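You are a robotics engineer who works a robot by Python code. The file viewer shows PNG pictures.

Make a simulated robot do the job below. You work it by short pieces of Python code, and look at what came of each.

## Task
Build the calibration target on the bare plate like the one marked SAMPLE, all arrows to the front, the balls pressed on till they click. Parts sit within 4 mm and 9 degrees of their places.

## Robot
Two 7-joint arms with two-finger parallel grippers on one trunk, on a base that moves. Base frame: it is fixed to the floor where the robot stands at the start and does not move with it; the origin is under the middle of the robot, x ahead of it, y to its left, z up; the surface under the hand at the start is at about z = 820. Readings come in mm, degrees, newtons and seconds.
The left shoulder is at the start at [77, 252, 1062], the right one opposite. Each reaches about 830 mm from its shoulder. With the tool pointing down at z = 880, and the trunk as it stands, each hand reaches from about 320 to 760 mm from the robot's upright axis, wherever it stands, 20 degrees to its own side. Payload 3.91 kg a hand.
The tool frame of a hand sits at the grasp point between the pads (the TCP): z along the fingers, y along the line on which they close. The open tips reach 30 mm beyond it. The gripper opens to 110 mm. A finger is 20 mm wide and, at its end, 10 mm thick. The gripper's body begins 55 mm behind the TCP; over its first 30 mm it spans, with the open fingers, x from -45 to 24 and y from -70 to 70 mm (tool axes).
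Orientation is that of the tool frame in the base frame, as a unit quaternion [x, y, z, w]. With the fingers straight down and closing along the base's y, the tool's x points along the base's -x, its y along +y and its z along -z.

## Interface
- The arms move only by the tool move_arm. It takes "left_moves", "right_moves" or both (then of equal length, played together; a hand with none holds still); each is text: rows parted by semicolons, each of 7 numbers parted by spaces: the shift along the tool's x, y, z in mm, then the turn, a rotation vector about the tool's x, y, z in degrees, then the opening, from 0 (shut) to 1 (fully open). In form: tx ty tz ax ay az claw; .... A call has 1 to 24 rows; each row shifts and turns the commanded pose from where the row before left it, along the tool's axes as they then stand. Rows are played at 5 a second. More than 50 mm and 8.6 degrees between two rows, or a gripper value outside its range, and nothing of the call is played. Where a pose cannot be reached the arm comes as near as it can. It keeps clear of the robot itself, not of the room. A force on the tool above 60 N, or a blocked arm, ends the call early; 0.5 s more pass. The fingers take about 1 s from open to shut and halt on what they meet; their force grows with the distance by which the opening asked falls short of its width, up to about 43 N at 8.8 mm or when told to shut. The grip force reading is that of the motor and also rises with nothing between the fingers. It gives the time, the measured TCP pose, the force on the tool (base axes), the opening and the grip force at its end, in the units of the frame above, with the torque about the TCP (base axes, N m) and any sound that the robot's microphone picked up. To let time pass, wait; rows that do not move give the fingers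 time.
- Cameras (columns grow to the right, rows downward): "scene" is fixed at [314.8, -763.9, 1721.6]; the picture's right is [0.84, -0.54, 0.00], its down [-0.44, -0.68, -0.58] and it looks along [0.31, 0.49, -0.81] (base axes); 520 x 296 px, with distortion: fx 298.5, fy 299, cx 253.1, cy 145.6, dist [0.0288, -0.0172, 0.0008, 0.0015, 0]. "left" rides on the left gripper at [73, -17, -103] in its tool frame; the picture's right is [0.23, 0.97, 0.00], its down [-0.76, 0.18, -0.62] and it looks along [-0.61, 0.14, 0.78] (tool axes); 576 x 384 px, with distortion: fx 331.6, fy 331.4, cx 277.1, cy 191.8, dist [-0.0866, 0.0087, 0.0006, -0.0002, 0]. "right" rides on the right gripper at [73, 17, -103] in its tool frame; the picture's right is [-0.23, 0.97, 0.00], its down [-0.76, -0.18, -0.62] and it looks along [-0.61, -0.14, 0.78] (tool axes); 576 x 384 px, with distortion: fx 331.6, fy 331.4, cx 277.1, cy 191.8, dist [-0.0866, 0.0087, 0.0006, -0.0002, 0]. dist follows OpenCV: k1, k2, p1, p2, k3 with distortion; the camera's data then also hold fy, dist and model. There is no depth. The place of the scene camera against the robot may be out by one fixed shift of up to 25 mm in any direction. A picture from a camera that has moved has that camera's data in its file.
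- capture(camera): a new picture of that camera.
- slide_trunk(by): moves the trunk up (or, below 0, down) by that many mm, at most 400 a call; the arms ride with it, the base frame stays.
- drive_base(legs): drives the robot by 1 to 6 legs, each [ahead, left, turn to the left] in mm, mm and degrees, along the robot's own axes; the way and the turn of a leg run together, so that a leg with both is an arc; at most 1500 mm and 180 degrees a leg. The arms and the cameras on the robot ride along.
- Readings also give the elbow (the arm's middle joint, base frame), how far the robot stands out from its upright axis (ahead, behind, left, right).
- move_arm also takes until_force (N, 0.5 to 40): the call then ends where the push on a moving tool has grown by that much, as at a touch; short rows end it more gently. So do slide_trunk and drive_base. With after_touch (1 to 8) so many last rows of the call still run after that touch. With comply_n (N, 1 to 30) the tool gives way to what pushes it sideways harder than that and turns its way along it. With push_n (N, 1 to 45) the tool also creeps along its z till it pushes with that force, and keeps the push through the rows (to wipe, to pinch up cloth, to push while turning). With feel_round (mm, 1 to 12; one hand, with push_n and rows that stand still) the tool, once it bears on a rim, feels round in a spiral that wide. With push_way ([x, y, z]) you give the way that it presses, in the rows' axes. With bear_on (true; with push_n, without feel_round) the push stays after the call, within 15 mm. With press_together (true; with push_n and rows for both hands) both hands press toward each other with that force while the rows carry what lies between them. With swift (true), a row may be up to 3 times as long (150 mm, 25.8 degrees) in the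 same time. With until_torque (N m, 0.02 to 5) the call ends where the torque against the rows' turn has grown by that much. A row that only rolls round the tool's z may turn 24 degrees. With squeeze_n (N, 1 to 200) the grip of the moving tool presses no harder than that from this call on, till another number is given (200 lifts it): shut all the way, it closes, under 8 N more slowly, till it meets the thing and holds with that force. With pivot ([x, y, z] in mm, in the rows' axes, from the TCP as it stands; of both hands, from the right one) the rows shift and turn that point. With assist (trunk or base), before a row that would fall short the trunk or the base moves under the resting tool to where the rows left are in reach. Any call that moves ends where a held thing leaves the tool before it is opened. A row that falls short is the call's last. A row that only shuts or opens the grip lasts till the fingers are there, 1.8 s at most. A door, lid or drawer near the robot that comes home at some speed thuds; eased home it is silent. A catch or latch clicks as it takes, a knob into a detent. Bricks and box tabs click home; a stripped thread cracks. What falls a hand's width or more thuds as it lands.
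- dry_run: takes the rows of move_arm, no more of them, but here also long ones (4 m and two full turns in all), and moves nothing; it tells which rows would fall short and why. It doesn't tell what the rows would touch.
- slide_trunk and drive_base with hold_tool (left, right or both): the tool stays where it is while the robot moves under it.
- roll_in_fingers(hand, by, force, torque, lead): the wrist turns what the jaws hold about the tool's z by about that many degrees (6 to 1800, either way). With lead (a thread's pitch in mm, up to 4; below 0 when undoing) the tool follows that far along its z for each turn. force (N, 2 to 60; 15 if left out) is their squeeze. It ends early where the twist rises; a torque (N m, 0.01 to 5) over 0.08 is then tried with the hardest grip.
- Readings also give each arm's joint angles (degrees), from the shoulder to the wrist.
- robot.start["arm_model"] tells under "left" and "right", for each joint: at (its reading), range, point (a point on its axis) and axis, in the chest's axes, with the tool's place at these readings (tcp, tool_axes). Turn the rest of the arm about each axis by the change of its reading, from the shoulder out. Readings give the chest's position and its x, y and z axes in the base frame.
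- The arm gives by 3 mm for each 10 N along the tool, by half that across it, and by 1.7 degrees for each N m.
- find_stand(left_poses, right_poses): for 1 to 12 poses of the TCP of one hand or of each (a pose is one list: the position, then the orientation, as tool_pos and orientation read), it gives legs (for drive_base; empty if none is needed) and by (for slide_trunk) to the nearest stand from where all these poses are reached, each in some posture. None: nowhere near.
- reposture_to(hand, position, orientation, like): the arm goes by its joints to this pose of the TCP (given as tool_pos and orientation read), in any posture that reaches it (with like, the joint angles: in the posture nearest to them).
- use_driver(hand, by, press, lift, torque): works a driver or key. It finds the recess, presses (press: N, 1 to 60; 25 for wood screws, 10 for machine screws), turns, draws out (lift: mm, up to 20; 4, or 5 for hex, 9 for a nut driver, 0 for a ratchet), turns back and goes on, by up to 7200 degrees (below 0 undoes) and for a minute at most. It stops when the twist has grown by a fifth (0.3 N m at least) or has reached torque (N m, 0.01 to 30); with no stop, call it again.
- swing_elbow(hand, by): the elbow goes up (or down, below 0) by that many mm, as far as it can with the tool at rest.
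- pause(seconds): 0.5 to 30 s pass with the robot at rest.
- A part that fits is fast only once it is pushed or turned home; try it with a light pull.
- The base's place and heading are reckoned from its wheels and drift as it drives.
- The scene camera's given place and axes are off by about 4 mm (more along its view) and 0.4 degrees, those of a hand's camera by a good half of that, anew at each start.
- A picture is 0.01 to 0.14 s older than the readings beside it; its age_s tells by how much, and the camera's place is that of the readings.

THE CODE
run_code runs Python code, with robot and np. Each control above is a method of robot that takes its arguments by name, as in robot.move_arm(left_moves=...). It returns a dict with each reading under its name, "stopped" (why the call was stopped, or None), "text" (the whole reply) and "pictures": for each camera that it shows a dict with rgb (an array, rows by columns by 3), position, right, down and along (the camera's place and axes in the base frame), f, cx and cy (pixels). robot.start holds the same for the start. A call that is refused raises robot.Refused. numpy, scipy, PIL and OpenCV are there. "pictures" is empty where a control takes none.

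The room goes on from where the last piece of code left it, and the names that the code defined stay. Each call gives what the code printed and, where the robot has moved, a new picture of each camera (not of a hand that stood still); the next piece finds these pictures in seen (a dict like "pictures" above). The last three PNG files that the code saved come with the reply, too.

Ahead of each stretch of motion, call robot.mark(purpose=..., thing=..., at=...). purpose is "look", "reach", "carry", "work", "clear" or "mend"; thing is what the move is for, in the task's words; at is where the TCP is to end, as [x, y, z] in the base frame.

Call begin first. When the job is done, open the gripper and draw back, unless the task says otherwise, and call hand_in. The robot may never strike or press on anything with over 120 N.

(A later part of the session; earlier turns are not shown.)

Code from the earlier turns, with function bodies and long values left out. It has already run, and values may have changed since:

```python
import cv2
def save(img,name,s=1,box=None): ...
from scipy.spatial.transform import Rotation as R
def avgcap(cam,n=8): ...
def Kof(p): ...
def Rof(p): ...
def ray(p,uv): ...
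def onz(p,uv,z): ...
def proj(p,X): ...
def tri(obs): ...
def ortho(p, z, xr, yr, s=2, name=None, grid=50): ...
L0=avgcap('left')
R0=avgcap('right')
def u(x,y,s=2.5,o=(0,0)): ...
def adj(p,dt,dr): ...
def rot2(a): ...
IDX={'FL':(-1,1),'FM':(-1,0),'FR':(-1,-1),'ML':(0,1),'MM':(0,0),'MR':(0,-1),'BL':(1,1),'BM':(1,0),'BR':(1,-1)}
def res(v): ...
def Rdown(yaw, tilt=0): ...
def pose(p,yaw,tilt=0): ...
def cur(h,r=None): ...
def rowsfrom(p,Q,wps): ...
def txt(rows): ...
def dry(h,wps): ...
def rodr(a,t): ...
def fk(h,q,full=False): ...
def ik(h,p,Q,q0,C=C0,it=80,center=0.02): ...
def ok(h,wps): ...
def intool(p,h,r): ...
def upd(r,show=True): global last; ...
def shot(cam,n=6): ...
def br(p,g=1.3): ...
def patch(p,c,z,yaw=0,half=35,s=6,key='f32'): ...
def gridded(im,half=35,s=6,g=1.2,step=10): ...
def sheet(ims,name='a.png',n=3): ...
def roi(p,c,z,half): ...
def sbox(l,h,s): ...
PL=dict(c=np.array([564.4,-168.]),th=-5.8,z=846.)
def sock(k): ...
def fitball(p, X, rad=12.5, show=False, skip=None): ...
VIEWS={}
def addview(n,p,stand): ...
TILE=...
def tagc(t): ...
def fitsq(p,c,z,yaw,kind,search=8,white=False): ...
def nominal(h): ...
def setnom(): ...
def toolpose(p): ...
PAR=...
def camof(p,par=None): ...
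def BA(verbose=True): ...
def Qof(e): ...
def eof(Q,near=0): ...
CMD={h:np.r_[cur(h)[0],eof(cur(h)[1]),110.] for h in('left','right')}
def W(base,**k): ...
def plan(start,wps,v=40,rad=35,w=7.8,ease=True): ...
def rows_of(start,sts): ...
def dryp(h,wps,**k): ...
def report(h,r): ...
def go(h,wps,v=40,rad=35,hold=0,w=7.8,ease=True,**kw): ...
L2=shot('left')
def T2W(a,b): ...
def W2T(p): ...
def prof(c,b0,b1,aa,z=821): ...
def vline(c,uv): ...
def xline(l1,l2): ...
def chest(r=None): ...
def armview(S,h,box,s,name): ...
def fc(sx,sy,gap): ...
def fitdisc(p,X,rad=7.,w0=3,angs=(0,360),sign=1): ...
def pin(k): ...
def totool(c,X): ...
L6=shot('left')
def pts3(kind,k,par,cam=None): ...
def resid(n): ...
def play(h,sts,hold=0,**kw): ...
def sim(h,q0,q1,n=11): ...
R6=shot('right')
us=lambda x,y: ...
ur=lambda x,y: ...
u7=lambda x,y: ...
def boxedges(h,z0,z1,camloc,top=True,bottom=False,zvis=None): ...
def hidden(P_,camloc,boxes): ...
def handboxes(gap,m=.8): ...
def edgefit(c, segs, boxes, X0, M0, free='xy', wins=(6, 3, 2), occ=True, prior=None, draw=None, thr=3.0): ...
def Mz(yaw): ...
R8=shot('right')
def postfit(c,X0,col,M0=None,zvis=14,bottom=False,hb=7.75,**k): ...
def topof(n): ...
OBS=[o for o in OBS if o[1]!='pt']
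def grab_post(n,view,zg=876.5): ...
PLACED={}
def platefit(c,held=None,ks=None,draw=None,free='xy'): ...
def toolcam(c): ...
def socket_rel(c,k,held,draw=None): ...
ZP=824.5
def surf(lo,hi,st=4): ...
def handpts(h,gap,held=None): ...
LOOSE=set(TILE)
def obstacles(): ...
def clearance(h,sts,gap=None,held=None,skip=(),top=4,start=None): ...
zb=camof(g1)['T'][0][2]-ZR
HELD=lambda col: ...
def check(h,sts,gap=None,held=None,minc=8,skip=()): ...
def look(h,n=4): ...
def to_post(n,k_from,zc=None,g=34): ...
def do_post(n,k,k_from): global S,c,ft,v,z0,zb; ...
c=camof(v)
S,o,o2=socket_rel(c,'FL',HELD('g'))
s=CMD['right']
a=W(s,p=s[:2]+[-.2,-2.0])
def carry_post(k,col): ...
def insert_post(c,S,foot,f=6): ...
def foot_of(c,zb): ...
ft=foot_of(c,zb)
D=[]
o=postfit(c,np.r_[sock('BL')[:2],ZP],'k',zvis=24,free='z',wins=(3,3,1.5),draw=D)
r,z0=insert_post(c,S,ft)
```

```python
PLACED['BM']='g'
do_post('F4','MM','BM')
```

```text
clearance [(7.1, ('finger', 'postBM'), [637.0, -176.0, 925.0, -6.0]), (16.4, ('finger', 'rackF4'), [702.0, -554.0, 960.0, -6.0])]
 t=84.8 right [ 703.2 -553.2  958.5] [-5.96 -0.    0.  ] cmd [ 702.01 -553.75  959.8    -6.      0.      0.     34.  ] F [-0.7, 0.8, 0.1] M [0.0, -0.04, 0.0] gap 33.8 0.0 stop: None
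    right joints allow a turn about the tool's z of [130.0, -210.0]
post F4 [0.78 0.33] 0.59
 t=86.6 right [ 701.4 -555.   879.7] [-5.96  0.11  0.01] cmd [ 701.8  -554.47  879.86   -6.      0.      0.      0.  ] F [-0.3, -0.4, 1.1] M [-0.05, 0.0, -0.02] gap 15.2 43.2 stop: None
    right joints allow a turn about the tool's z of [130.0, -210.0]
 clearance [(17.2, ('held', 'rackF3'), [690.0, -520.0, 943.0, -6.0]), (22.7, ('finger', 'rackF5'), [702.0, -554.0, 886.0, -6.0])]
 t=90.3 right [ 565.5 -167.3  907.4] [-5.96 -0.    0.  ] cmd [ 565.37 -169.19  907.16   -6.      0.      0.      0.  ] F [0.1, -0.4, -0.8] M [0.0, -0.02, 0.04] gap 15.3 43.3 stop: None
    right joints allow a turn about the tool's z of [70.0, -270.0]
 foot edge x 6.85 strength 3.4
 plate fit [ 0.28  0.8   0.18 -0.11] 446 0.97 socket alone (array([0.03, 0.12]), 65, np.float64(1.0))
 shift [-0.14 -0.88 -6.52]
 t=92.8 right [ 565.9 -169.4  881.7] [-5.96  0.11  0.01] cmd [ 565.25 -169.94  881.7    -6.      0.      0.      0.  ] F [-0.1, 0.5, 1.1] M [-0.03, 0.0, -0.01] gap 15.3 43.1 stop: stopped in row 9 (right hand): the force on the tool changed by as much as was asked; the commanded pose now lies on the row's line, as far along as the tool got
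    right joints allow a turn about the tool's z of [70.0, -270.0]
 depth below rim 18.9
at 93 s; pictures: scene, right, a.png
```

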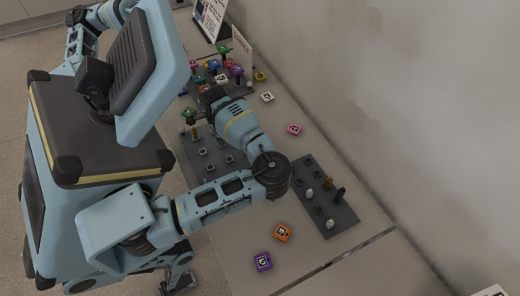

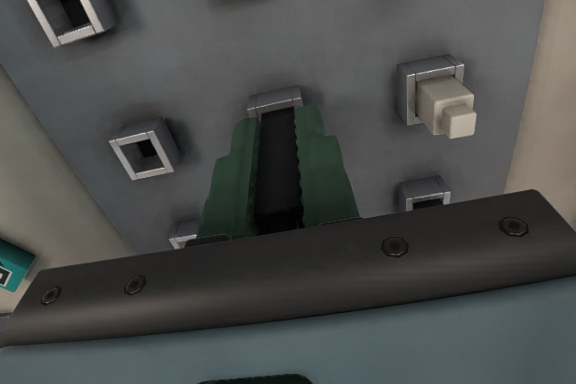

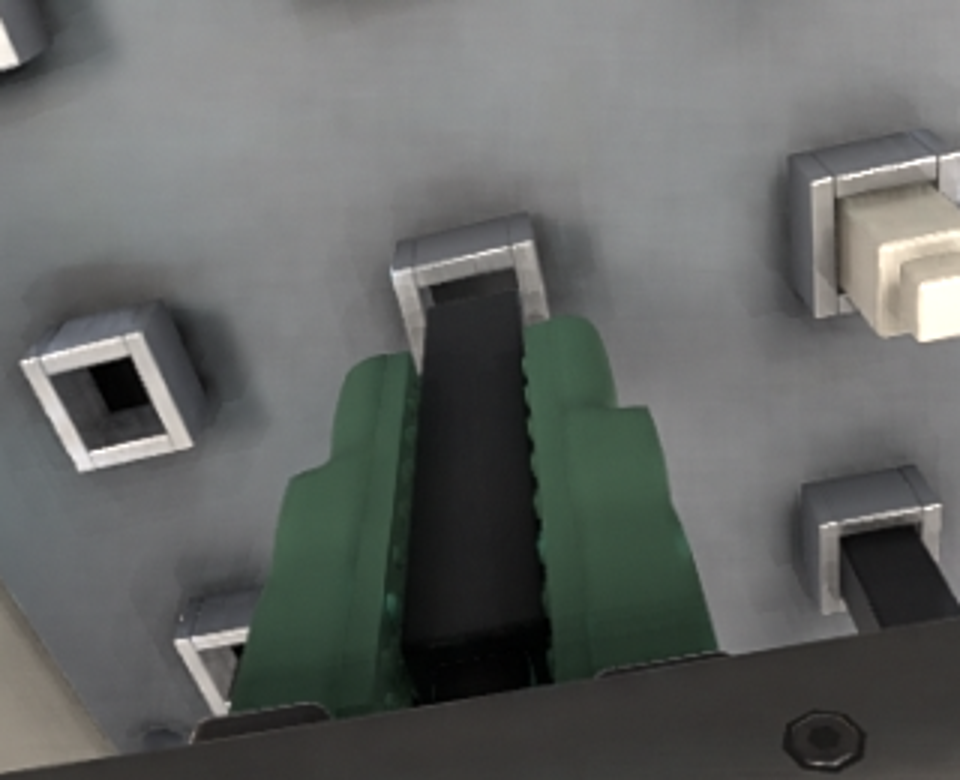

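```python
do_post('F3','FM','MM')
```

```text
clearance [(7.6, ('finger', 'postMM'), [566.0, -171.0, 941.0, -6.0]), (16.4, ('finger', 'rackF3'), [708.0, -498.0, 915.0, -6.0])]
 t=96.7 right [ 709.2 -497.8  915.2] [-5.96 -0.    0.  ] cmd [ 707.8  -498.05  915.3    -6.      0.      0.     34.  ] F [0.0, -1.1, -0.3] M [-0.01, -0.01, -0.03] gap 34.0 0.1 stop: None
    right joints allow a turn about the tool's z of [120.0, -210.0]
post F3 [0.44 0.45] 0.68
 t=98.3 right [ 707.2 -497.3  881.3] [-5.96  0.01 -0.11] cmd [ 706.32 -498.61  879.51   -6.      0.      0.      0.  ] F [-0.7, 1.0, 0.5] M [-0.01, -0.01, 0.03] gap 15.1 42.9 stop: None
    right joints allow a turn about the tool's z of [120.0, -210.0]
 clearance [(25.3, ('finger', 'postMM'), [524.0, -210.0, 945.0, -6.0]), (33.2, ('held', 'postMM'), [519.0, -202.0, 945.0, -6.0])]
 t=102.1 right [ 494.9 -162.3  907.9] [-5.96  0.11  0.01] cmd [ 493.76 -161.74  907.65   -6.      0.      0.      0.  ] F [0.9, -0.5, 0.6] M [0.0, 0.01, 0.02] gap 15.1 42.8 stop: None
    right joints allow a turn about the tool's z of [60.0, -280.0]
 foot edge x 6.30 strength 29.8
 plate fit [ 0.08  0.62 -0.58 -0.11] 406 0.99 socket alone (array([ 0.03, -0.04]), 83, np.float64(1.0))
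 shift [-2.11  0.69 -7.81]
 t=104.5 right [ 493.1 -160.4  882.1] [-5.96  0.01 -0.11] cmd [ 491.97 -161.15  882.1    -6.      0.      0.      0.  ] F [0.0, -0.5, -0.6] M [0.0, -0.02, -0.01] gap 15.1 42.7 stop: stopped in row 9 (right hand): the force on the tool changed by as much as was asked; the commanded pose now lies on the row's line, as far along as the tool got
    right joints allow a turn about the tool's z of [50.0, -280.0]
 depth below rim 17.7
at 104 s; pictures: scene, right, a.png
```

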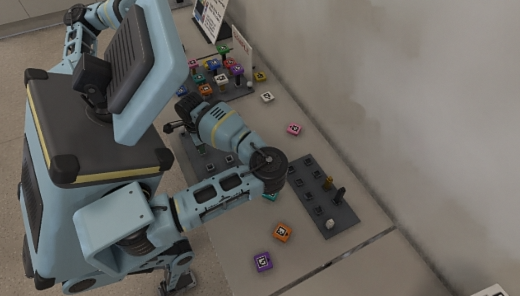

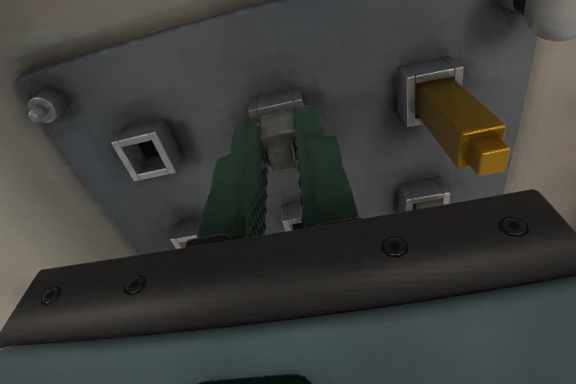

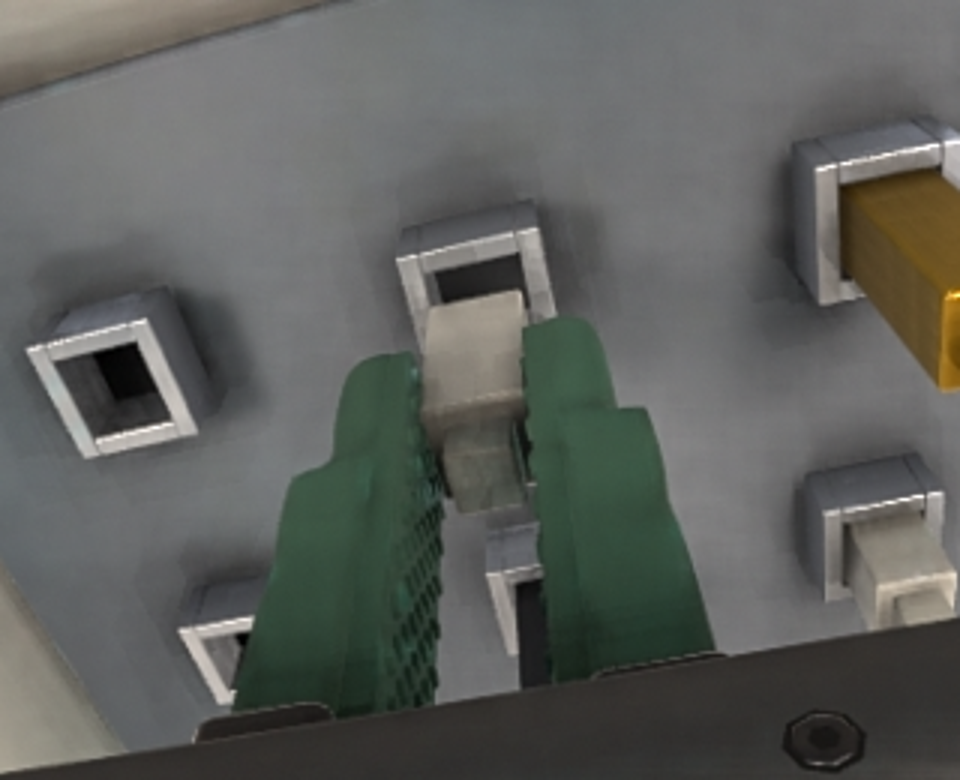

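```python
do_post('B4','BR','FM')
```

```text
clearance [(7.3, ('finger', 'postFM'), [492.0, -161.0, 896.0, -6.0]), (16.4, ('finger', 'rackB4'), [772.0, -561.0, 960.0, -6.0])]
 t=108.9 right [ 771.8 -559.8  961.7] [-5.96 -0.    0.  ] cmd [ 771.54 -560.98  959.8    -6.      0.      0.     34.  ] F [0.2, -0.3, 0.4] M [-0.02, -0.04, -0.08] gap 33.6 0.1 stop: None
    right joints allow a turn about the tool's z of [140.0, -200.0]
post B4 [2.02 0.1 ] 0.66
 t=111.0 right [ 773.8 -561.8  878.8] [-5.96  0.01 -0.11] cmd [ 772.42 -561.8   878.78   -6.      0.      0.      0.  ] F [0.4, 0.6, 0.3] M [0.02, 0.03, -0.01] gap 15.1 43.3 stop: None
    right joints allow a turn about the tool's z of [140.0, -200.0]
 clearance [(17.8, ('finger', 'ballBR'), [630.0, -248.0, 906.0, -6.0]), (20.1, ('held', 'rackB3'), [753.0, -519.0, 968.0, -6.0])]
 t=114.6 right [ 629.9 -248.8  905.6] [-5.96  0.01 -0.11] cmd [ 629.54 -248.25  906.42   -6.      0.      0.      0.  ] F [0.1, -0.1, -0.6] M [0.0, 0.01, -0.01] gap 15.1 43.0 stop: None
    right joints allow a turn about the tool's z of [90.0, -250.0]
 foot edge x 8.55 strength 9.4
 plate fit [-0.21  1.07 -0.99 -0.03] 180 0.93 socket alone (array([-0.  , -0.05]), 82, np.float64(0.98))
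 shift [ 0.17  0.87 -7.96]
 t=117.1 right [ 631.2 -247.8  880.9] [-5.96  0.36 -0.21] cmd [ 629.68 -247.51  880.9    -6.      0.      0.      0.  ] F [-0.1, -0.8, 1.1] M [-0.01, -0.01, -0.03] gap 15.1 43.4 stop: stopped in row 9 (right hand): the force on the tool changed by as much as was asked; the commanded pose now lies on the row's line, as far along as the tool got
    right joints allow a turn about the tool's z of [80.0, -250.0]
 depth below rim 17.6
at 117 s; pictures: scene, right, a.png
```

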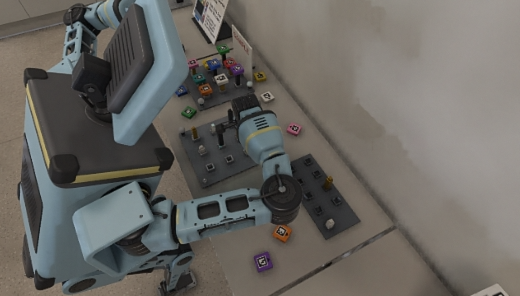

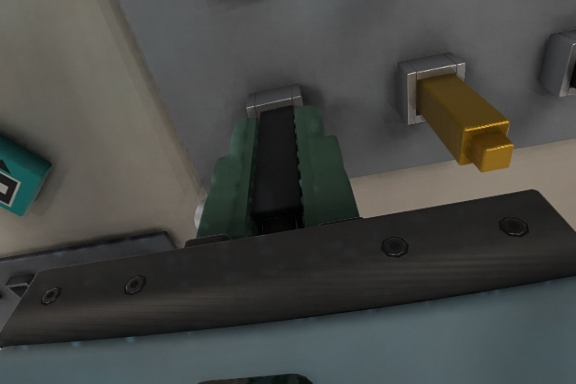

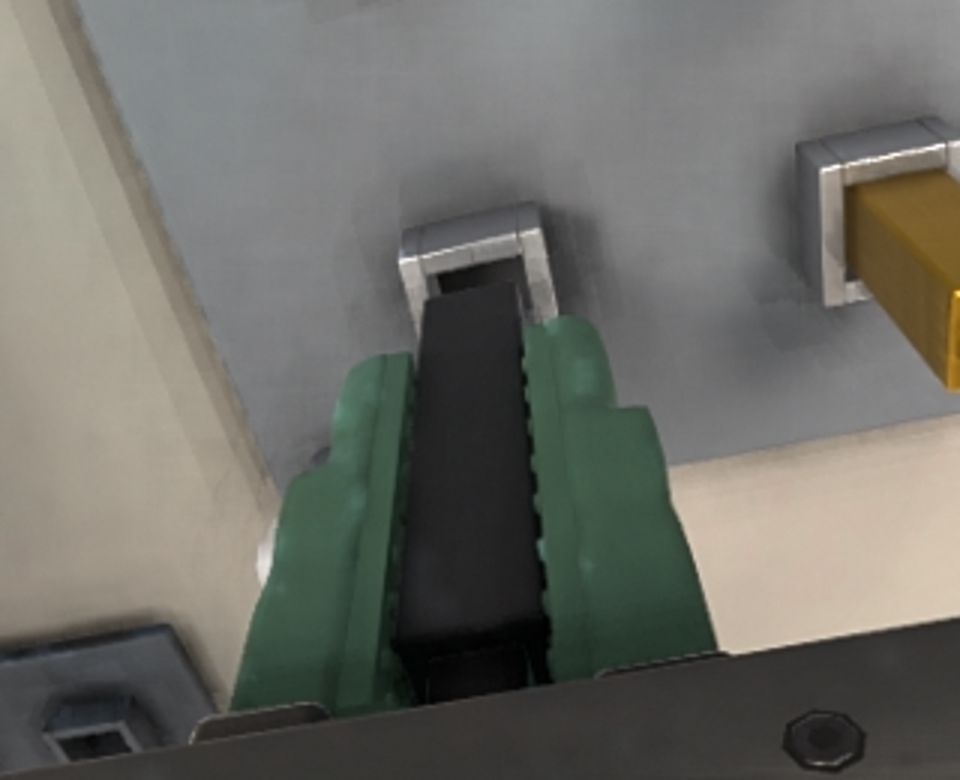

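```python
do_post('B3','MR','BR')
```

```text
clearance [(7.0, ('finger', 'postBR'), [630.0, -248.0, 941.0, -6.0]), (13.9, ('finger', 'ballBR'), [630.0, -248.0, 894.0, -6.0])]
 t=120.7 right [ 779.9 -508.4  936.9] [-6.07 -0.11 -0.01] cmd [ 777.33 -505.28  937.5    -6.      0.      0.     34.  ] F [-0.1, 0.1, 0.3] M [0.02, 0.04, -0.02] gap 34.3 0.1 stop: None
    right joints allow a turn about the tool's z of [130.0, -200.0]
post B3 [ 0.96 -0.53] 0.51
 t=122.2 right [ 776.5 -504.8  880.9] [-6.07 -0.    0.  ] cmd [ 775.49 -503.79  879.63   -6.      0.      0.      0.  ] F [0.1, 1.0, 0.3] M [-0.01, -0.01, 0.02] gap 15.2 42.6 stop: None
    right joints allow a turn about the tool's z of [130.0, -200.0]
 clearance [(18.2, ('finger', 'postBR'), [597.0, -288.0, 945.0, -6.0]), (25.3, ('held', 'ballBR'), [628.0, -325.0, 945.0, -6.0])]
 t=125.5 right [ 558.3 -241.1  909. ] [-6.07 -0.11 -0.01] cmd [ 557.92 -240.81  907.64   -6.      0.      0.      0.  ] F [0.4, -0.4, -0.9] M [-0.01, 0.02, -0.02] gap 15.1 43.0 stop: None
    right joints allow a turn about the tool's z of [70.0, -270.0]
 foot edge x 5.45 strength 25.2
 plate fit [ 0.55  1.43 -0.29 -0.07] 310 0.93 socket alone (array([-0.01, -0.11]), 80, np.float64(1.0))
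 shift [-2.03  0.94 -8.42]
 t=128.0 right [ 556.4 -240.8  882.4] [-6.07 -0.    0.  ] cmd [ 556.2  -240.01  882.4    -6.      0.      0.      0.  ] F [0.7, 0.3, 0.5] M [0.02, 0.01, 0.0] gap 15.1 43.1 stop: stopped in row 9 (right hand): the force on the tool changed by as much as was asked; the commanded pose now lies on the row's line, as far along as the tool got
    right joints allow a turn about the tool's z of [70.0, -270.0]
 depth below rim 16.8
at 128 s; pictures: scene, right, a.png
```

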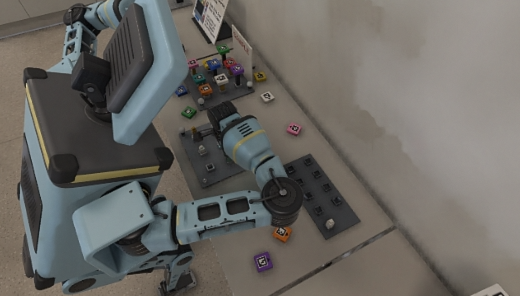

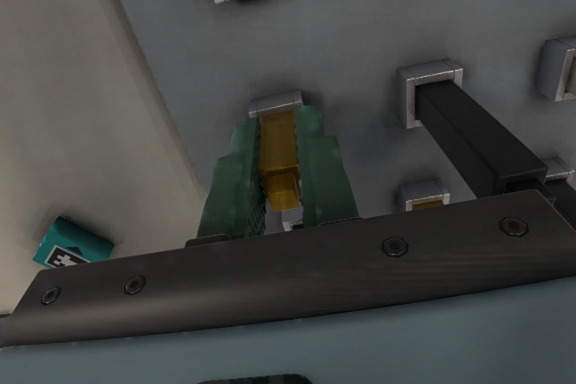

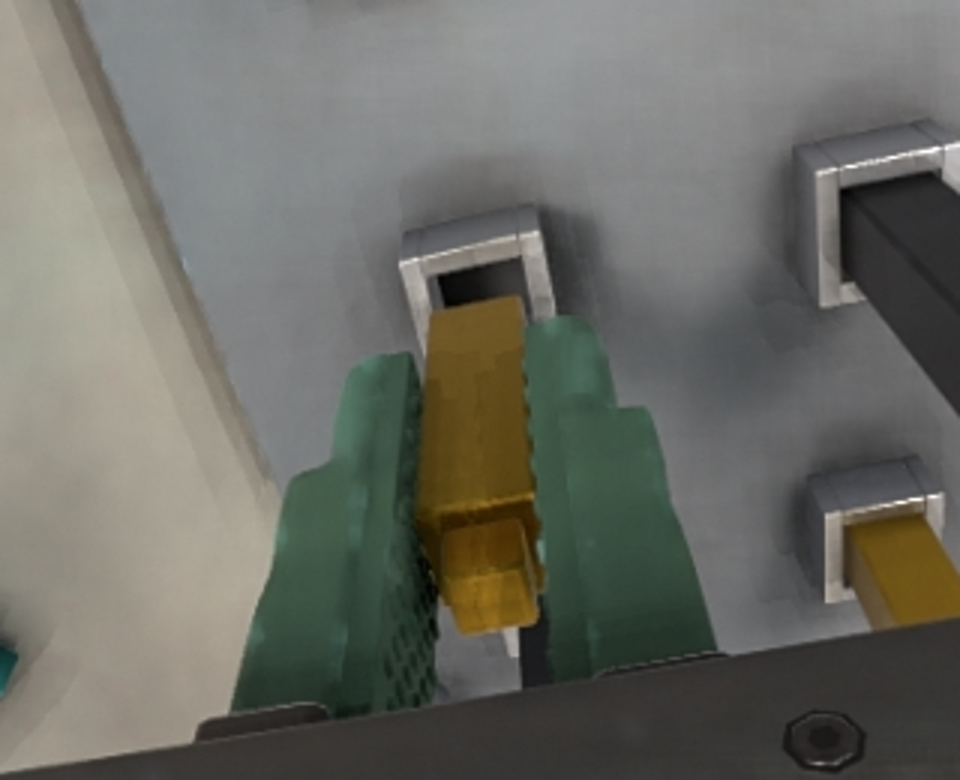

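```python
ZP=825.4
do_post('F5','FR','MR')
```

```text
clearance [(7.1, ('finger', 'postMR'), [556.0, -240.0, 896.0, -6.0]), (16.4, ('finger', 'rackF5'), [696.0, -609.0, 915.0, -6.0])]
 t=132.2 right [ 696.1 -610.3  915.4] [-6.07 -0.11 -0.01] cmd [ 696.22 -609.45  915.3    -6.      0.      0.     34.  ] F [0.3, 0.6, 0.8] M [-0.01, -0.02, 0.01] gap 34.1 0.1 stop: None
    right joints allow a turn about the tool's z of [140.0, -200.0]
post F5 [-0.49  0.32] 0.65
 t=133.7 right [ 694.4 -609.5  879.8] [-6.07 -0.    0.  ] cmd [ 695.61 -608.82  879.27   -6.      0.      0.      0.  ] F [0.1, -0.2, 0.3] M [0.0, -0.03, -0.01] gap 14.9 43.4 stop: None
    right joints allow a turn about the tool's z of [140.0, -200.0]
 clearance [(34.6, ('finger', 'postMR'), [512.0, -279.0, 945.0, -6.0]), (36.4, ('held', 'postMR'), [512.0, -279.0, 945.0, -6.0])]
 t=137.4 right [ 488.  -235.   906.6] [-6.07 -0.11 -0.01] cmd [ 486.31 -233.36  907.24   -6.      0.      0.      0.  ] F [-1.1, -0.4, 0.1] M [-0.01, 0.0, 0.02] gap 14.9 43.0 stop: None
    right joints allow a turn about the tool's z of [60.0, -280.0]
 foot edge x 6.30 strength 35.4
 plate fit [ 0.16  0.87 -0.39 -0.04] 347 0.97 socket alone (array([ 0.01, -0.04]), 81, np.float64(1.0))
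 shift [-2.44  2.06 -7.38]
 t=139.7 right [ 485.5 -232.   883. ] [-5.96  0.01 -0.23] cmd [ 484.23 -231.6   883.     -6.      0.      0.      0.  ] F [0.2, -0.3, -0.8] M [-0.02, 0.01, -0.03] gap 14.9 43.0 stop: stopped in row 9 (right hand): the force on the tool changed by as much as was asked; the commanded pose now lies on the row's line, as far along as the tool got
    right joints allow a turn about the tool's z of [60.0, -280.0]
 depth below rim 16.9
at 140 s; pictures: scene, right, a.png
```

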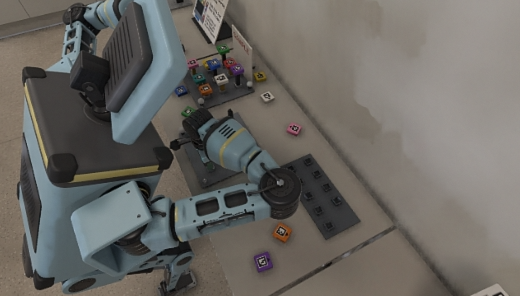

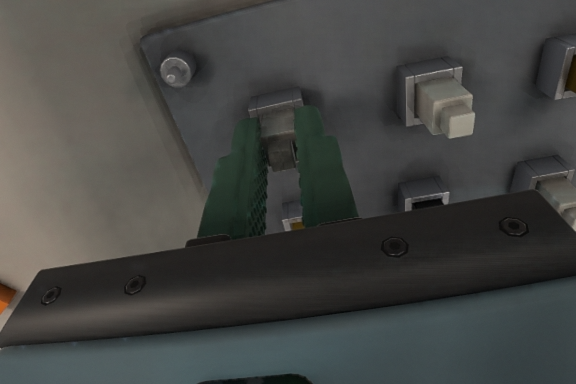

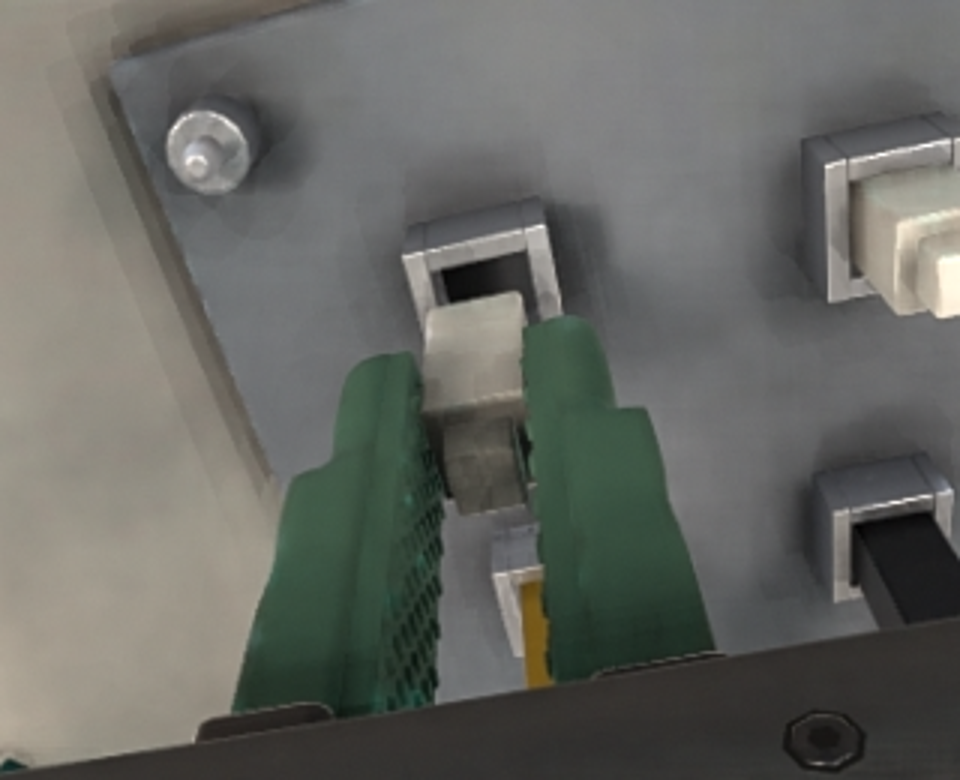

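```python
def visible_socks(c,o):
    ks=[]
    for k in IDX:
        S=o['X']+o['M']@np.r_[np.array(IDX[k])*72.,0]; uv=proj(c,S); t,M=c['T']
        if 5<uv[0]<570 and 5<uv[1]<378 and (S-c['position'])@c['along']>0 and not hidden(((S-t)@M)[None],M.T@(c['position']-t),handboxes(c['gap'])[:1])[0]: ks.append((k,uv))
    return ks
def add_plate_obs(v,held=None,minq=.85):
    c=camof(v); o=platefit(c,held=held,free='xyzr')
    if o is None or o['n']<70 or o['inl']<minq: print(v['name'],'no plate fit',None if o is None else (o['n'],o['inl'])); return None
    ks=visible_socks(c,o); print(v['name'],o['v'],o['n'],o['inl'],[k for k,_ in ks])
    for k,uv in ks: OBS.append((v['name'],'sock',k,uv,.35))
    return o
v=look('right')
hov=[p for n,p in VIEWS.items() if p.get('cam')=='right' and p['gap']<17 and abs(W2T(p['tcp'][0])).max()<90]
for p in hov: add_plate_obs(p,((-8,-8,-40),(8,8,57)))
c=camof(v); o=fitdisc(c,pin('FR')); print(o,pin('FR')); OBS.append((v['name'],'pin','FR',o['uv'],.4))
BA()
print([(p['name'],W2T(p['tcp'][0]).round(0)) for p in hov])
```

```text
Traceback (most recent call last):
  File "code69", line 15, in <module>
    hov=[p for n,p in VIEWS.items() if p.get('cam')=='right' and p['gap']<17 and abs(W2T(p['tcp'][0])).max()<90]
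                                                                 ~^^^^^^^
KeyError: 'gap'
at 140 s; pictures: none, as the robot has not moved
```

```python
L0['gap']=R0['gap']=110
hov=[p for n,p in VIEWS.items() if p.get('cam')=='right' and p['gap']<17 and abs(W2T(p['tcp'][0])).max()<90]
for p in hov: add_plate_obs(p,((-8,-8,-40),(8,8,57)))
c=camof(v); o=fitdisc(c,pin('FR')); print(o,pin('FR')); OBS.append((v['name'],'pin','FR',o['uv'],.4))
BA()
print([(p['name'],W2T(p['tcp'][0]).round(0)) for p in hov])
```

```text
R10 [ 0.38  0.35  1.08 -0.07] 207 0.98 ['BL', 'BM', 'BR']
R11 [-0.37  0.4  -0.5  -0.01] 171 0.95 ['MM', 'BL', 'BM', 'BR']
R122 [ 0.38  1.03  0.34 -0.23] 300 0.99 ['ML', 'MM', 'MR', 'BL', 'BM', 'BR']
R124 [ 1.08 -0.14 -0.4  -0.17] 241 1.0 ['FL', 'FM', 'FR', 'ML', 'MM', 'MR']
R125 [ 0.88  0.91  0.54 -0.13] 225 1.0 ['FL', 'FM', 'FR', 'ML', 'MM', 'MR']
R127 [-0.1   0.85 -0.07 -0.14] 196 0.98 ['BL', 'BM', 'BR']
R129 [ 0.22  0.81  0.34 -0.12] 267 0.97 ['ML', 'MM', 'MR', 'BL', 'BM', 'BR']
R131 [ 0.11  0.69 -0.5  -0.05] 239 0.99 ['FL', 'FM', 'FR', 'ML', 'MM', 'MR']
R133 [-0.21  1.07 -0.99 -0.03] 160 0.93 ['BL', 'BM', 'BR']
R135 [ 0.56  1.46 -0.31 -0.07] 272 0.97 ['ML', 'MM', 'MR', 'BL', 'BM', 'BR']
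R137 [ 0.24  1.   -0.56 -0.01] 282 0.97 ['FL', 'FM', 'FR', 'ML', 'MM', 'MR']
R138 [ 0.63  0.76 -0.6   0.  ] 166 0.98 ['FM', 'FR']
{'c': array([ 447.47, -270.15]), 'r': np.float64(6.929190334315102), 'uv': array([175.13,  72.16]), 'q': np.float64(0.06677751206347438)} [ 447.13 -270.14  838.74]
mleft [-2.46  2.11  1.51 -0.38  0.23 -0.05] +- [0.95 0.24 1.17 0.07 0.08 0.07]
mright [-0.67 -2.48 -0.41  0.02 -0.15 -0.05] +- [0.94 0.19 1.16 0.04 0.06 0.05]
scene [ 7.55 -6.18 -3.48 -0.03  0.16 -0.25] +- [3.38 2.72 2.47 0.16 0.18 0.1 ]
st0 [ 2.19 -3.04  0.02] +- [0.52 0.53 0.07]
plate [ 566.36 -169.55   -6.01  844.14   71.94] +- [0.95 0.18 0.05 1.17 0.07]
g [835.76  23.67 839.45] +- [1.22 0.08 1.32]
bM [ 743.56 -211.84] +- [1.07 0.36]
bR [ 851.21 -634.16] +- [1.25 0.44]
f [ 9.69  0.94 28.47  1.73] +- [0.3  0.14 1.24 1.02]
pin [110.   839.06 107.44 112.06 107.55 112.44 108.54 111.73] +- [1.   1.26 0.37 0.25 0.32 0.32 0.39 0.31]
bM2 [ 711.26 -286.06] +- [1.06 0.33]
pF1 [ 720.37 -386.83  915.19] +- [1.27 0.5  1.96]
pF2 [ 713.78 -442.88  893.55] +- [1.07 0.47 1.46]
pF3 [ 707.82 -498.28  870.76] +- [1.03 0.55 1.34]
pB1 [ 788.98 -393.82  871.43] +- [1.31 0.55 1.64]
pB3 [ 777.25 -505.12  894.63] +- [1.38 1.03 1.75]
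pB4 [ 771.9  -562.64  917.57] +- [1.25 1.09 1.5 ]
pF5 [ 695.76 -609.37  871.26] +- [2.1  0.78 2.66]
pB2 [ 783.74 -449.52  890.69] +- [1.57 1.01 1.89]
{'L0': 0.3, 'R0': 0.3, 'L1': 0.8, 'R1': 1.2, 'S0': 0.4, 'L2': 0.2, 'L4': 0.8, 'L3': 0.8, 'R2': 0.3, 'L5': 0.7, 'L6': 0.2, 'L7': 0.1, 'R3': 0.3, 'R4': 0.2, 'R6': 0.3, 'R8': 0.4, 'R10': 0.3, 'R11': 0.2, 'R122': 0.3, 'R124': 0.3, 'R125': 0.2, 'R127': 0.2, 'R129': 0.1, 'R131': 0.1, 'R133': 0.3, 'R135': 0.1, 'R137': 0.2, 'R138': 0.3}
[('R10', array([69., 73.])), ('R11', array([73., 71.])), ('R122', array([-1., 71.])), ('R124', array([-72.,  69.])), ('R125', array([-71.,  75.])), ('R127', array([71., -1.])), ('R129', array([-1.,  2.])), ('R131', array([-72.,  -0.])), ('R133', array([ 71., -72.])), ('R135', array([ -1., -72.])), ('R137', array([-71., -73.])), ('R138', array([-74., -70.]))]
at 140 s; pictures: none, as the robot has not moved
```

```python
th=PL['th']; eu=np.array([np.cos(np.radians(th)),np.sin(np.radians(th))]); ev=np.array([-eu[1],eu[0]])
DEST=dict(pink='FL',teal='FM',orange='FR',yellow='ML',blue='MM',white='MR',green='BL',red='BM',purple='BR')
FRONT=PL['th']+180
def pickyaw(name,placeyaw,near):
    y=placeyaw-(FRONT-TILE[name][2]); return y+360*np.round((near-y)/360)
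def to_tile(h,name,yaw,g0,z1,g=62,skip=(),zh=900,minc=6.5):
    # open to g0 where the hand is, rise past z1, then swing over to the tile
    s=CMD[h]; op=W(s,g=g0); tgt=W(op,p=TILE[name][:2],z=zh,yaw=yaw,tilt=0,roll=0,g=g); first=[op] if abs(s[6]-g0)>1 else []
    for zc in np.arange(max(z1+12,zh+30),1030,8.):
        mid=W(tgt,z=zc,yaw=yaw+(s[3]-yaw)*.12)
        sts=plan(op,[W(op,z=zc),mid,tgt],rad=[min(40,zc-z1+8),min(45,(zc-zh)*.8)])
        cl=clearance(h,sts,skip=skip,start=op,top=1)
        if not cl or cl[0][0]>=minc+.4: break
    print(' zc',zc,len(sts)); sv=CMD[h]; check(h,sts,minc=-99,skip=skip); print(' ',cl)
    if cl and cl[0][0]<minc: raise RuntimeError('tight')
    robot.mark(purpose='reach',thing=name+' tile',at=[tgt[0],tgt[1],854])
    r=play(h,first+sts); return look(h)
def see_tile(name,v,search=5):
    c=camof(v); o=fitsq(c,tagc(TILE[name]),PAR['g'][0],TILE[name][2],'tag',search,name=='white')
    print(' tag',name,o['c']-tagc(TILE[name]),'yaw %.1f scale %.3f q %.2f'%(o['yaw'],o['scale'],o['q'])); return c,o
yw=pickyaw('teal',-6,-60); print(yw)
v=to_tile('right','teal',yw,34,911,skip=('sockFR',))
c,o=see_tile('teal',v)
D=[]
def tileedges(c,X0,yaw,free='xyr',draw=None,half=21.8,M0=None):
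    M0=Mz(yaw) if M0 is None else M0; cl=M0.T@(c['position']-X0); segs=boxedges(half,-15.4,0,cl,bottom=True)
    return edgefit(c,segs,[((-half,-half,-15.4),(half,half,0))],np.array(X0,float),M0,free=free,wins=(5,2.5,2),draw=draw)
t=np.r_[o['c']+4*np.array([np.cos(np.radians(o['yaw'])),np.sin(np.radians(o['yaw']))]),PAR['g'][0]]
e=tileedges(c,t,o['yaw'],draw=D); print(e['v'],e['inl']); D.append(np.zeros_like(D[0])); D[1][:701,:701]=cv2.resize(gridded(patch(c,t,t[2],o['yaw'],35,10),35,10,1.4,5),(700,700)); sheet(D,'a.png',2)
S6=shot('scene'); save(br(S6,1.4),'b.png',10,(150,70,290,200))
```

```text
-62.62589208201551
 zc 1026.0 15
 clearance [(6.8, ('finger', 'postFR'), [484.0, -232.0, 896.0, -6.0]), (31.7, ('finger', 'postFM'), [484.0, -232.0, 896.0, -6.0])]
  [(6.8, ('finger', 'postFR'), [484.0, -232.0, 896.0, -6.0])]
 t=143.8 right [ 610.8 -422.   901.2] [-62.77  -0.04  -0.16] cmd [ 610.77 -421.64  900.    -62.63    0.      0.     62.  ] F [-0.5, -0.5, -0.5] M [0.03, 0.04, 0.0] gap 61.9 0.1 stop: None
    right joints allow a turn about the tool's z of [40.0, -290.0]
 tag teal [-0.52  2.56] yaw 119.1 scale 0.982 q 0.97
[ 0.54 -0.21  0.35] 0.65
at 144 s; pictures: scene, right, a.png, b.png
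```

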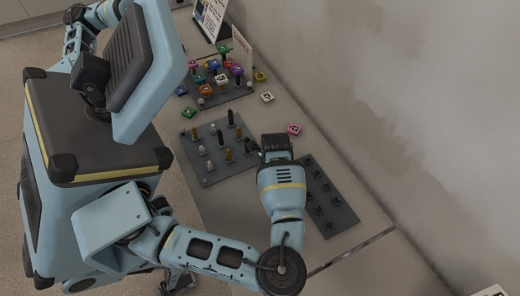

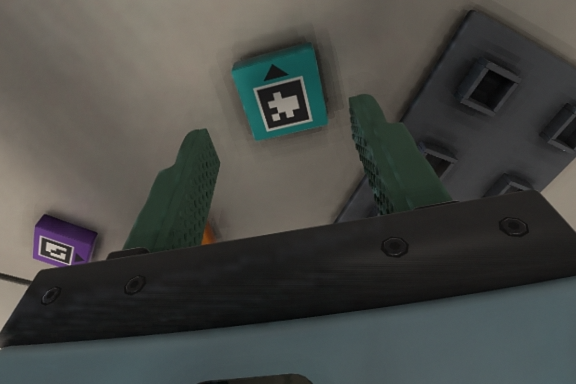

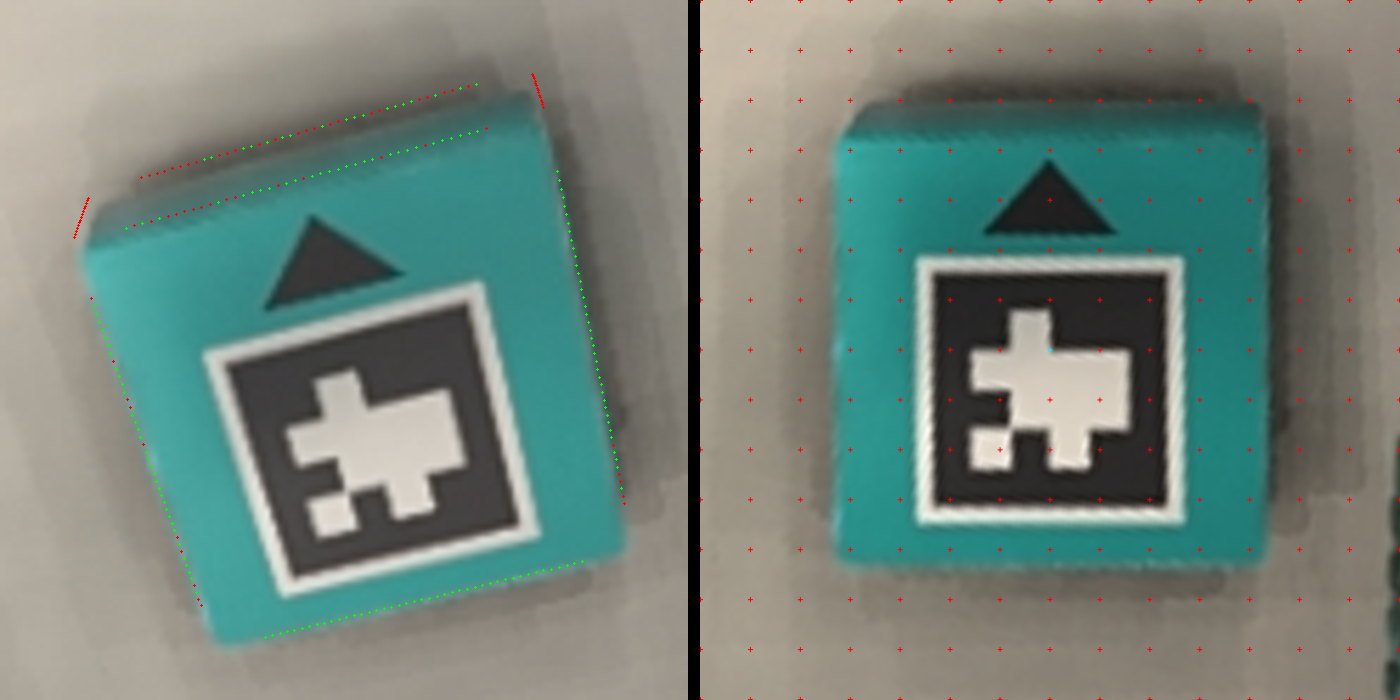

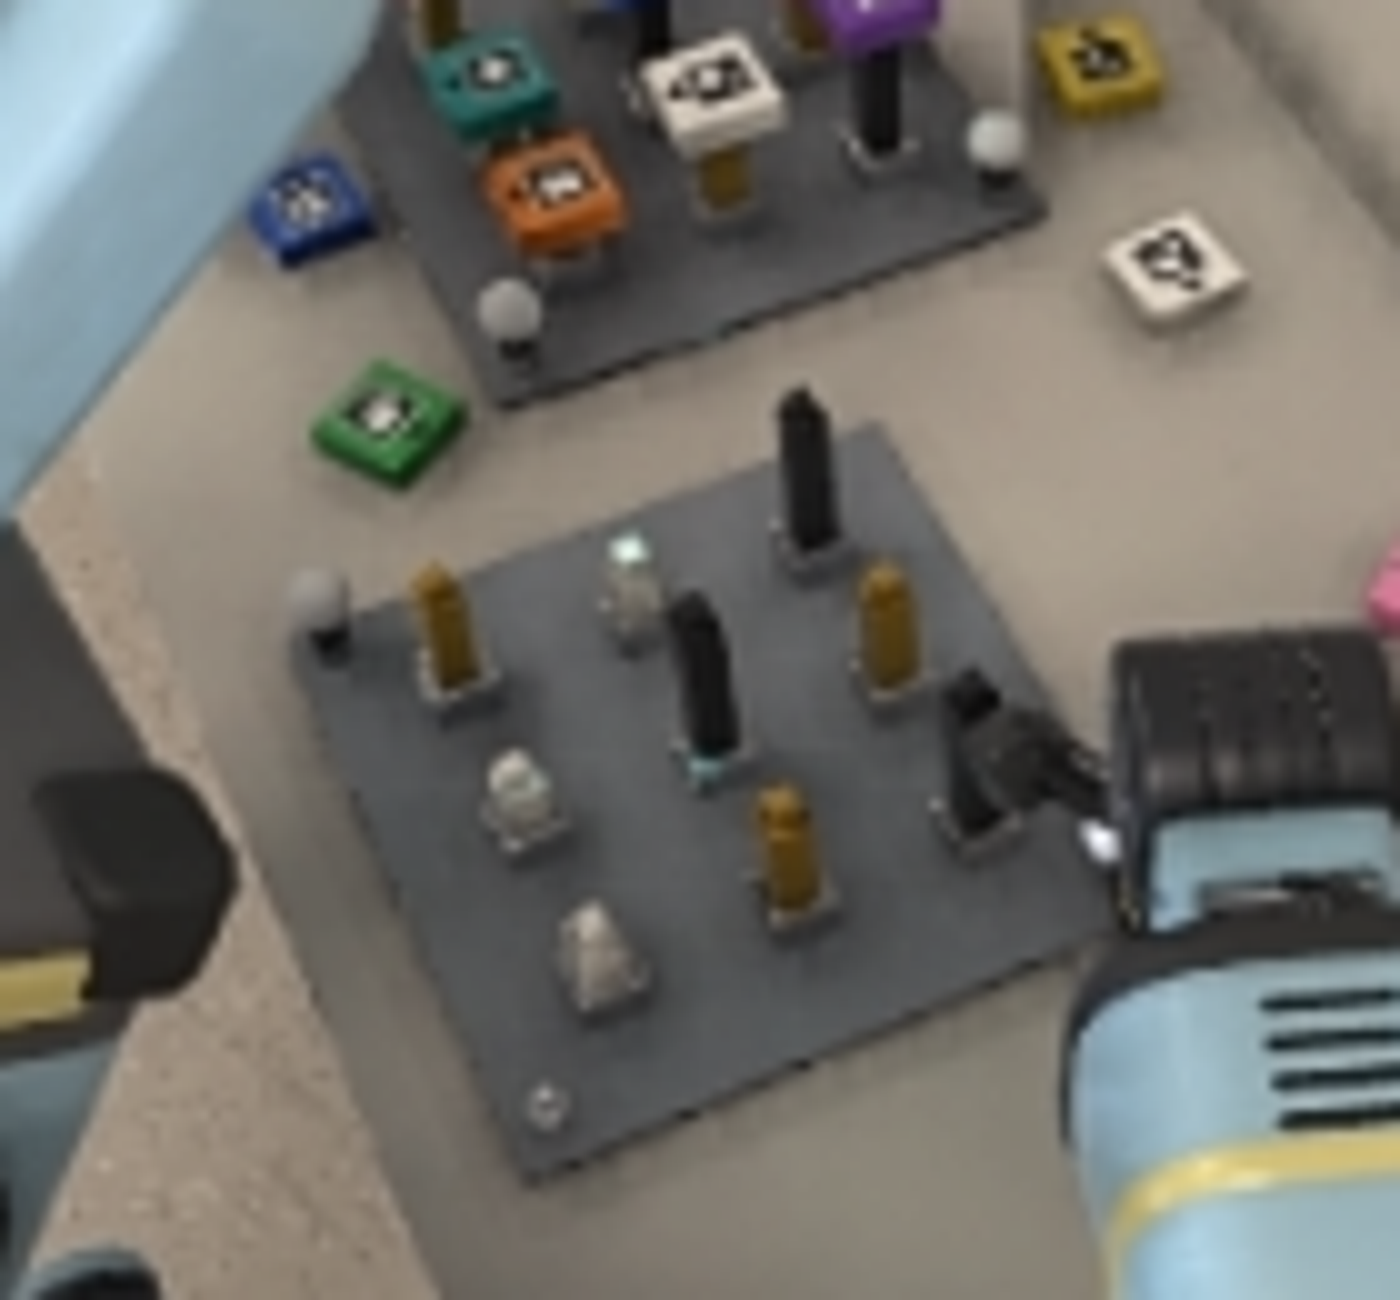

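```python
def side(c,t,face,s=10):
    # rectify the vertical plane of one side face
    a=np.radians(t[2]+face); n=np.array([np.cos(a),np.sin(a)]); e=np.array([-n[1],n[0]])
    U,Z=np.meshgrid(np.arange(-30,30,1/s),np.arange(5,-25,-1/s)); P_=np.c_[np.array(t[:2])+n*22+U.reshape(-1,1)*e,t[3]+Z.ravel()]
    uv=proj(c,P_).astype(np.float32); im=np.clip(cv2.remap(c['f32'],uv[:,0].reshape(U.shape),uv[:,1].reshape(U.shape),cv2.INTER_CUBIC)*1.5,0,255).astype(np.uint8)
    for z in(0,-5,-10,-15): cv2.line(im,(0,(5-z)*s),(40,(5-z)*s),(255,0,0),1)
    return im
def best_face(c,t): d=c['position'][:2]-np.array(t[:2]); return round((np.degrees(np.arctan2(d[1],d[0]))-t[2])/90)*90
ims=[]
for cc,nm in((camof(L6),'green'),(camof(L6),'blue'),(camof(R8),'pink'),(camof(VIEWS['R121']),'pink'),(camof(L2),'yellow'),(camof(R6),'teal')):
    t=list(TILE[nm])+[835.8]; ims.append(side(cc,t,best_face(cc,t)))
sheet(ims,'a.png',2)
```

```text
at 144 s; pictures: a.png
```

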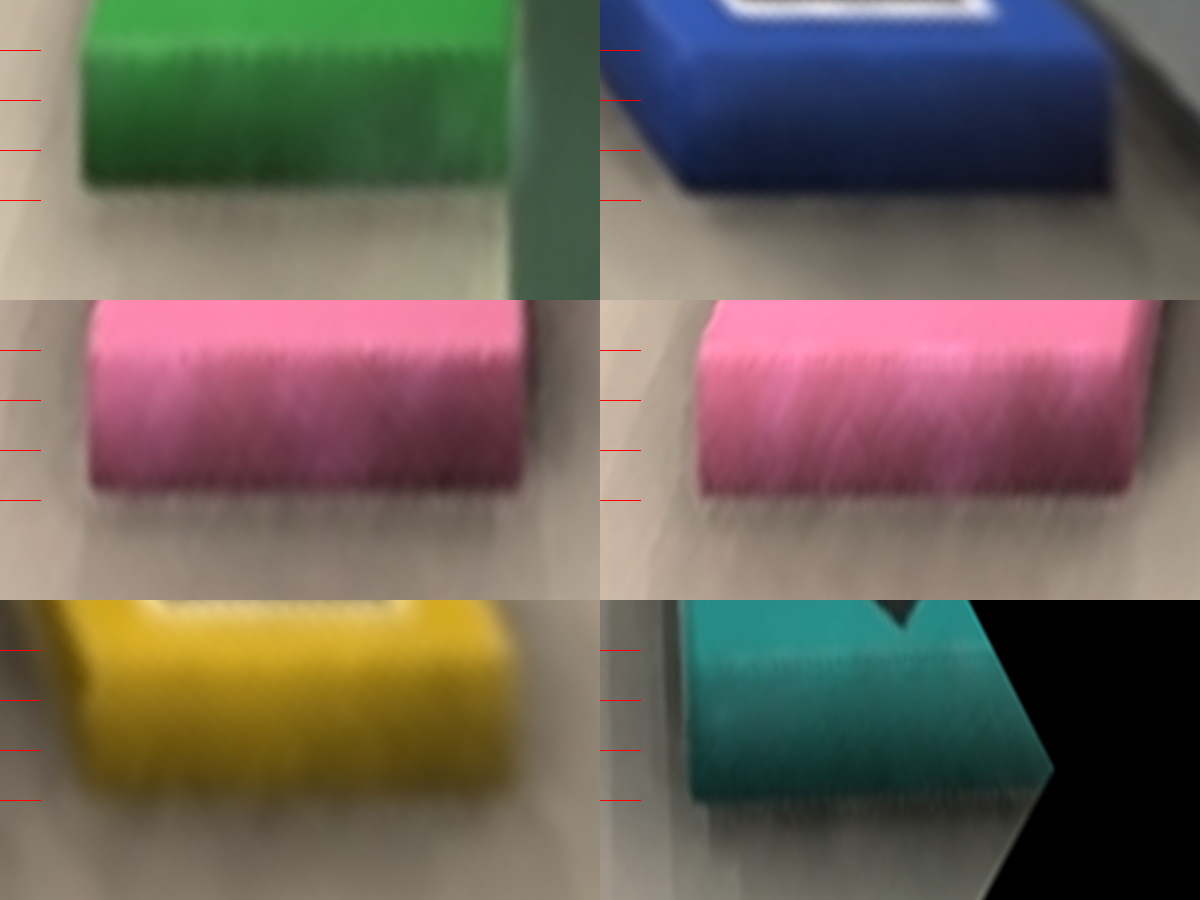

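```python
def to_tile(h,name,yaw,g0,z1,g=62,skip=(),zh=900,own=None,minc=11):
    s=CMD[h]; op=W(s,g=g0); tgt=W(op,p=TILE[name][:2],z=zh,yaw=yaw,tilt=0,roll=0,g=g); first=[op] if abs(s[6]-g0)>1 else []
    for zc in np.arange(max(z1+12,zh+30),1030,6.):
        mid=W(tgt,z=zc,yaw=yaw+(s[3]-yaw)*.12)
        sts=plan(op,[W(op,z=zc),mid,tgt],rad=[min(40,zc-z1+6),min(45,(zc-zh)*.8)])
        cl=clearance(h,sts,skip=skip,start=op,top=6); c0=clearance(h,[op],skip=skip,start=op,top=20); lim={k:min(minc,d-.8) for d,k,_ in c0}
        bad=[x for x in cl if x[0]<lim.get(x[1],minc)]
        if not bad: break
    print(' zc',zc,len(sts),cl[:2]); check(h,sts,minc=-99,skip=skip)
    if bad: raise RuntimeError('tight')
    robot.mark(purpose='reach',thing=name+' tile',at=[tgt[0],tgt[1],854])
    r=play(h,first+sts); return look(h)
def grab_tile(h,name,c,o,zg=854.5):
    global INH
    t=o['c']+4*np.array([np.cos(np.radians(o['yaw'])),np.sin(np.radians(o['yaw']))]); s=CMD[h]; T,M=c['T']; e=eof(R.from_matrix(M),s[3])
    dy=(o['yaw']-e[0]+45)%90-45; a=W(s,p=s[:2]+(t-T[:2])*.8+(t-s[:2])*.2,z=zg+(s[2]-T[2])*.4,yaw=s[3]+dy)
    r=play(h,plan(s,[a],v=24)+[W(a,g=0)]); LOOSE.discard(name)
    if not 41<r[h+'_finger_gap']<46: raise RuntimeError('grip')
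    v=look(h); c=camof(v); o2=fitsq(c,o['c'],PAR['g'][0],o['yaw'],'tag',3,name=='white')
    t2=np.r_[o2['c']+4*np.array([np.cos(np.radians(o2['yaw'])),np.sin(np.radians(o2['yaw']))]),PAR['g'][0]]
    INH=dict(p=totool(c,t2),M=c['T'][1].T@Mz(o2['yaw']),uv=o2['uv'],view=v,name=name)
    print(' in hand',INH['p'],'yaw rel %.2f scale %.3f q %.2f'%(o2['yaw']-eof(R.from_matrix(c['T'][1]),s[3])[0],o2['scale'],o2['q']))
    return v
o_t=o; OBS[:]=[x for x in OBS if not(x[0]=='S0' and x[2]=='teal')]; OBS.append((v['name'],'tag','teal',o['cor'],.4))
v=grab_tile('right','teal',c,o)
save(br(v,1.4),'a.png',4.5,(120,0,440,260))
```

```text
t=145.7 right [ 612.5 -419.9  855. ] [-60.93  -0.08  -0.31] cmd [ 610.49 -419.32  854.05  -60.81    0.      0.      0.  ] F [0.7, 0.5, 0.3] M [-0.04, 0.01, 0.01] gap 42.9 42.8 stop: None
    right joints allow a turn about the tool's z of [40.0, -290.0]
 in hand [ 0.08 -0.07 19.82] yaw rel 180.04 scale 0.984 q 0.95
at 146 s; pictures: scene, right, a.png
```

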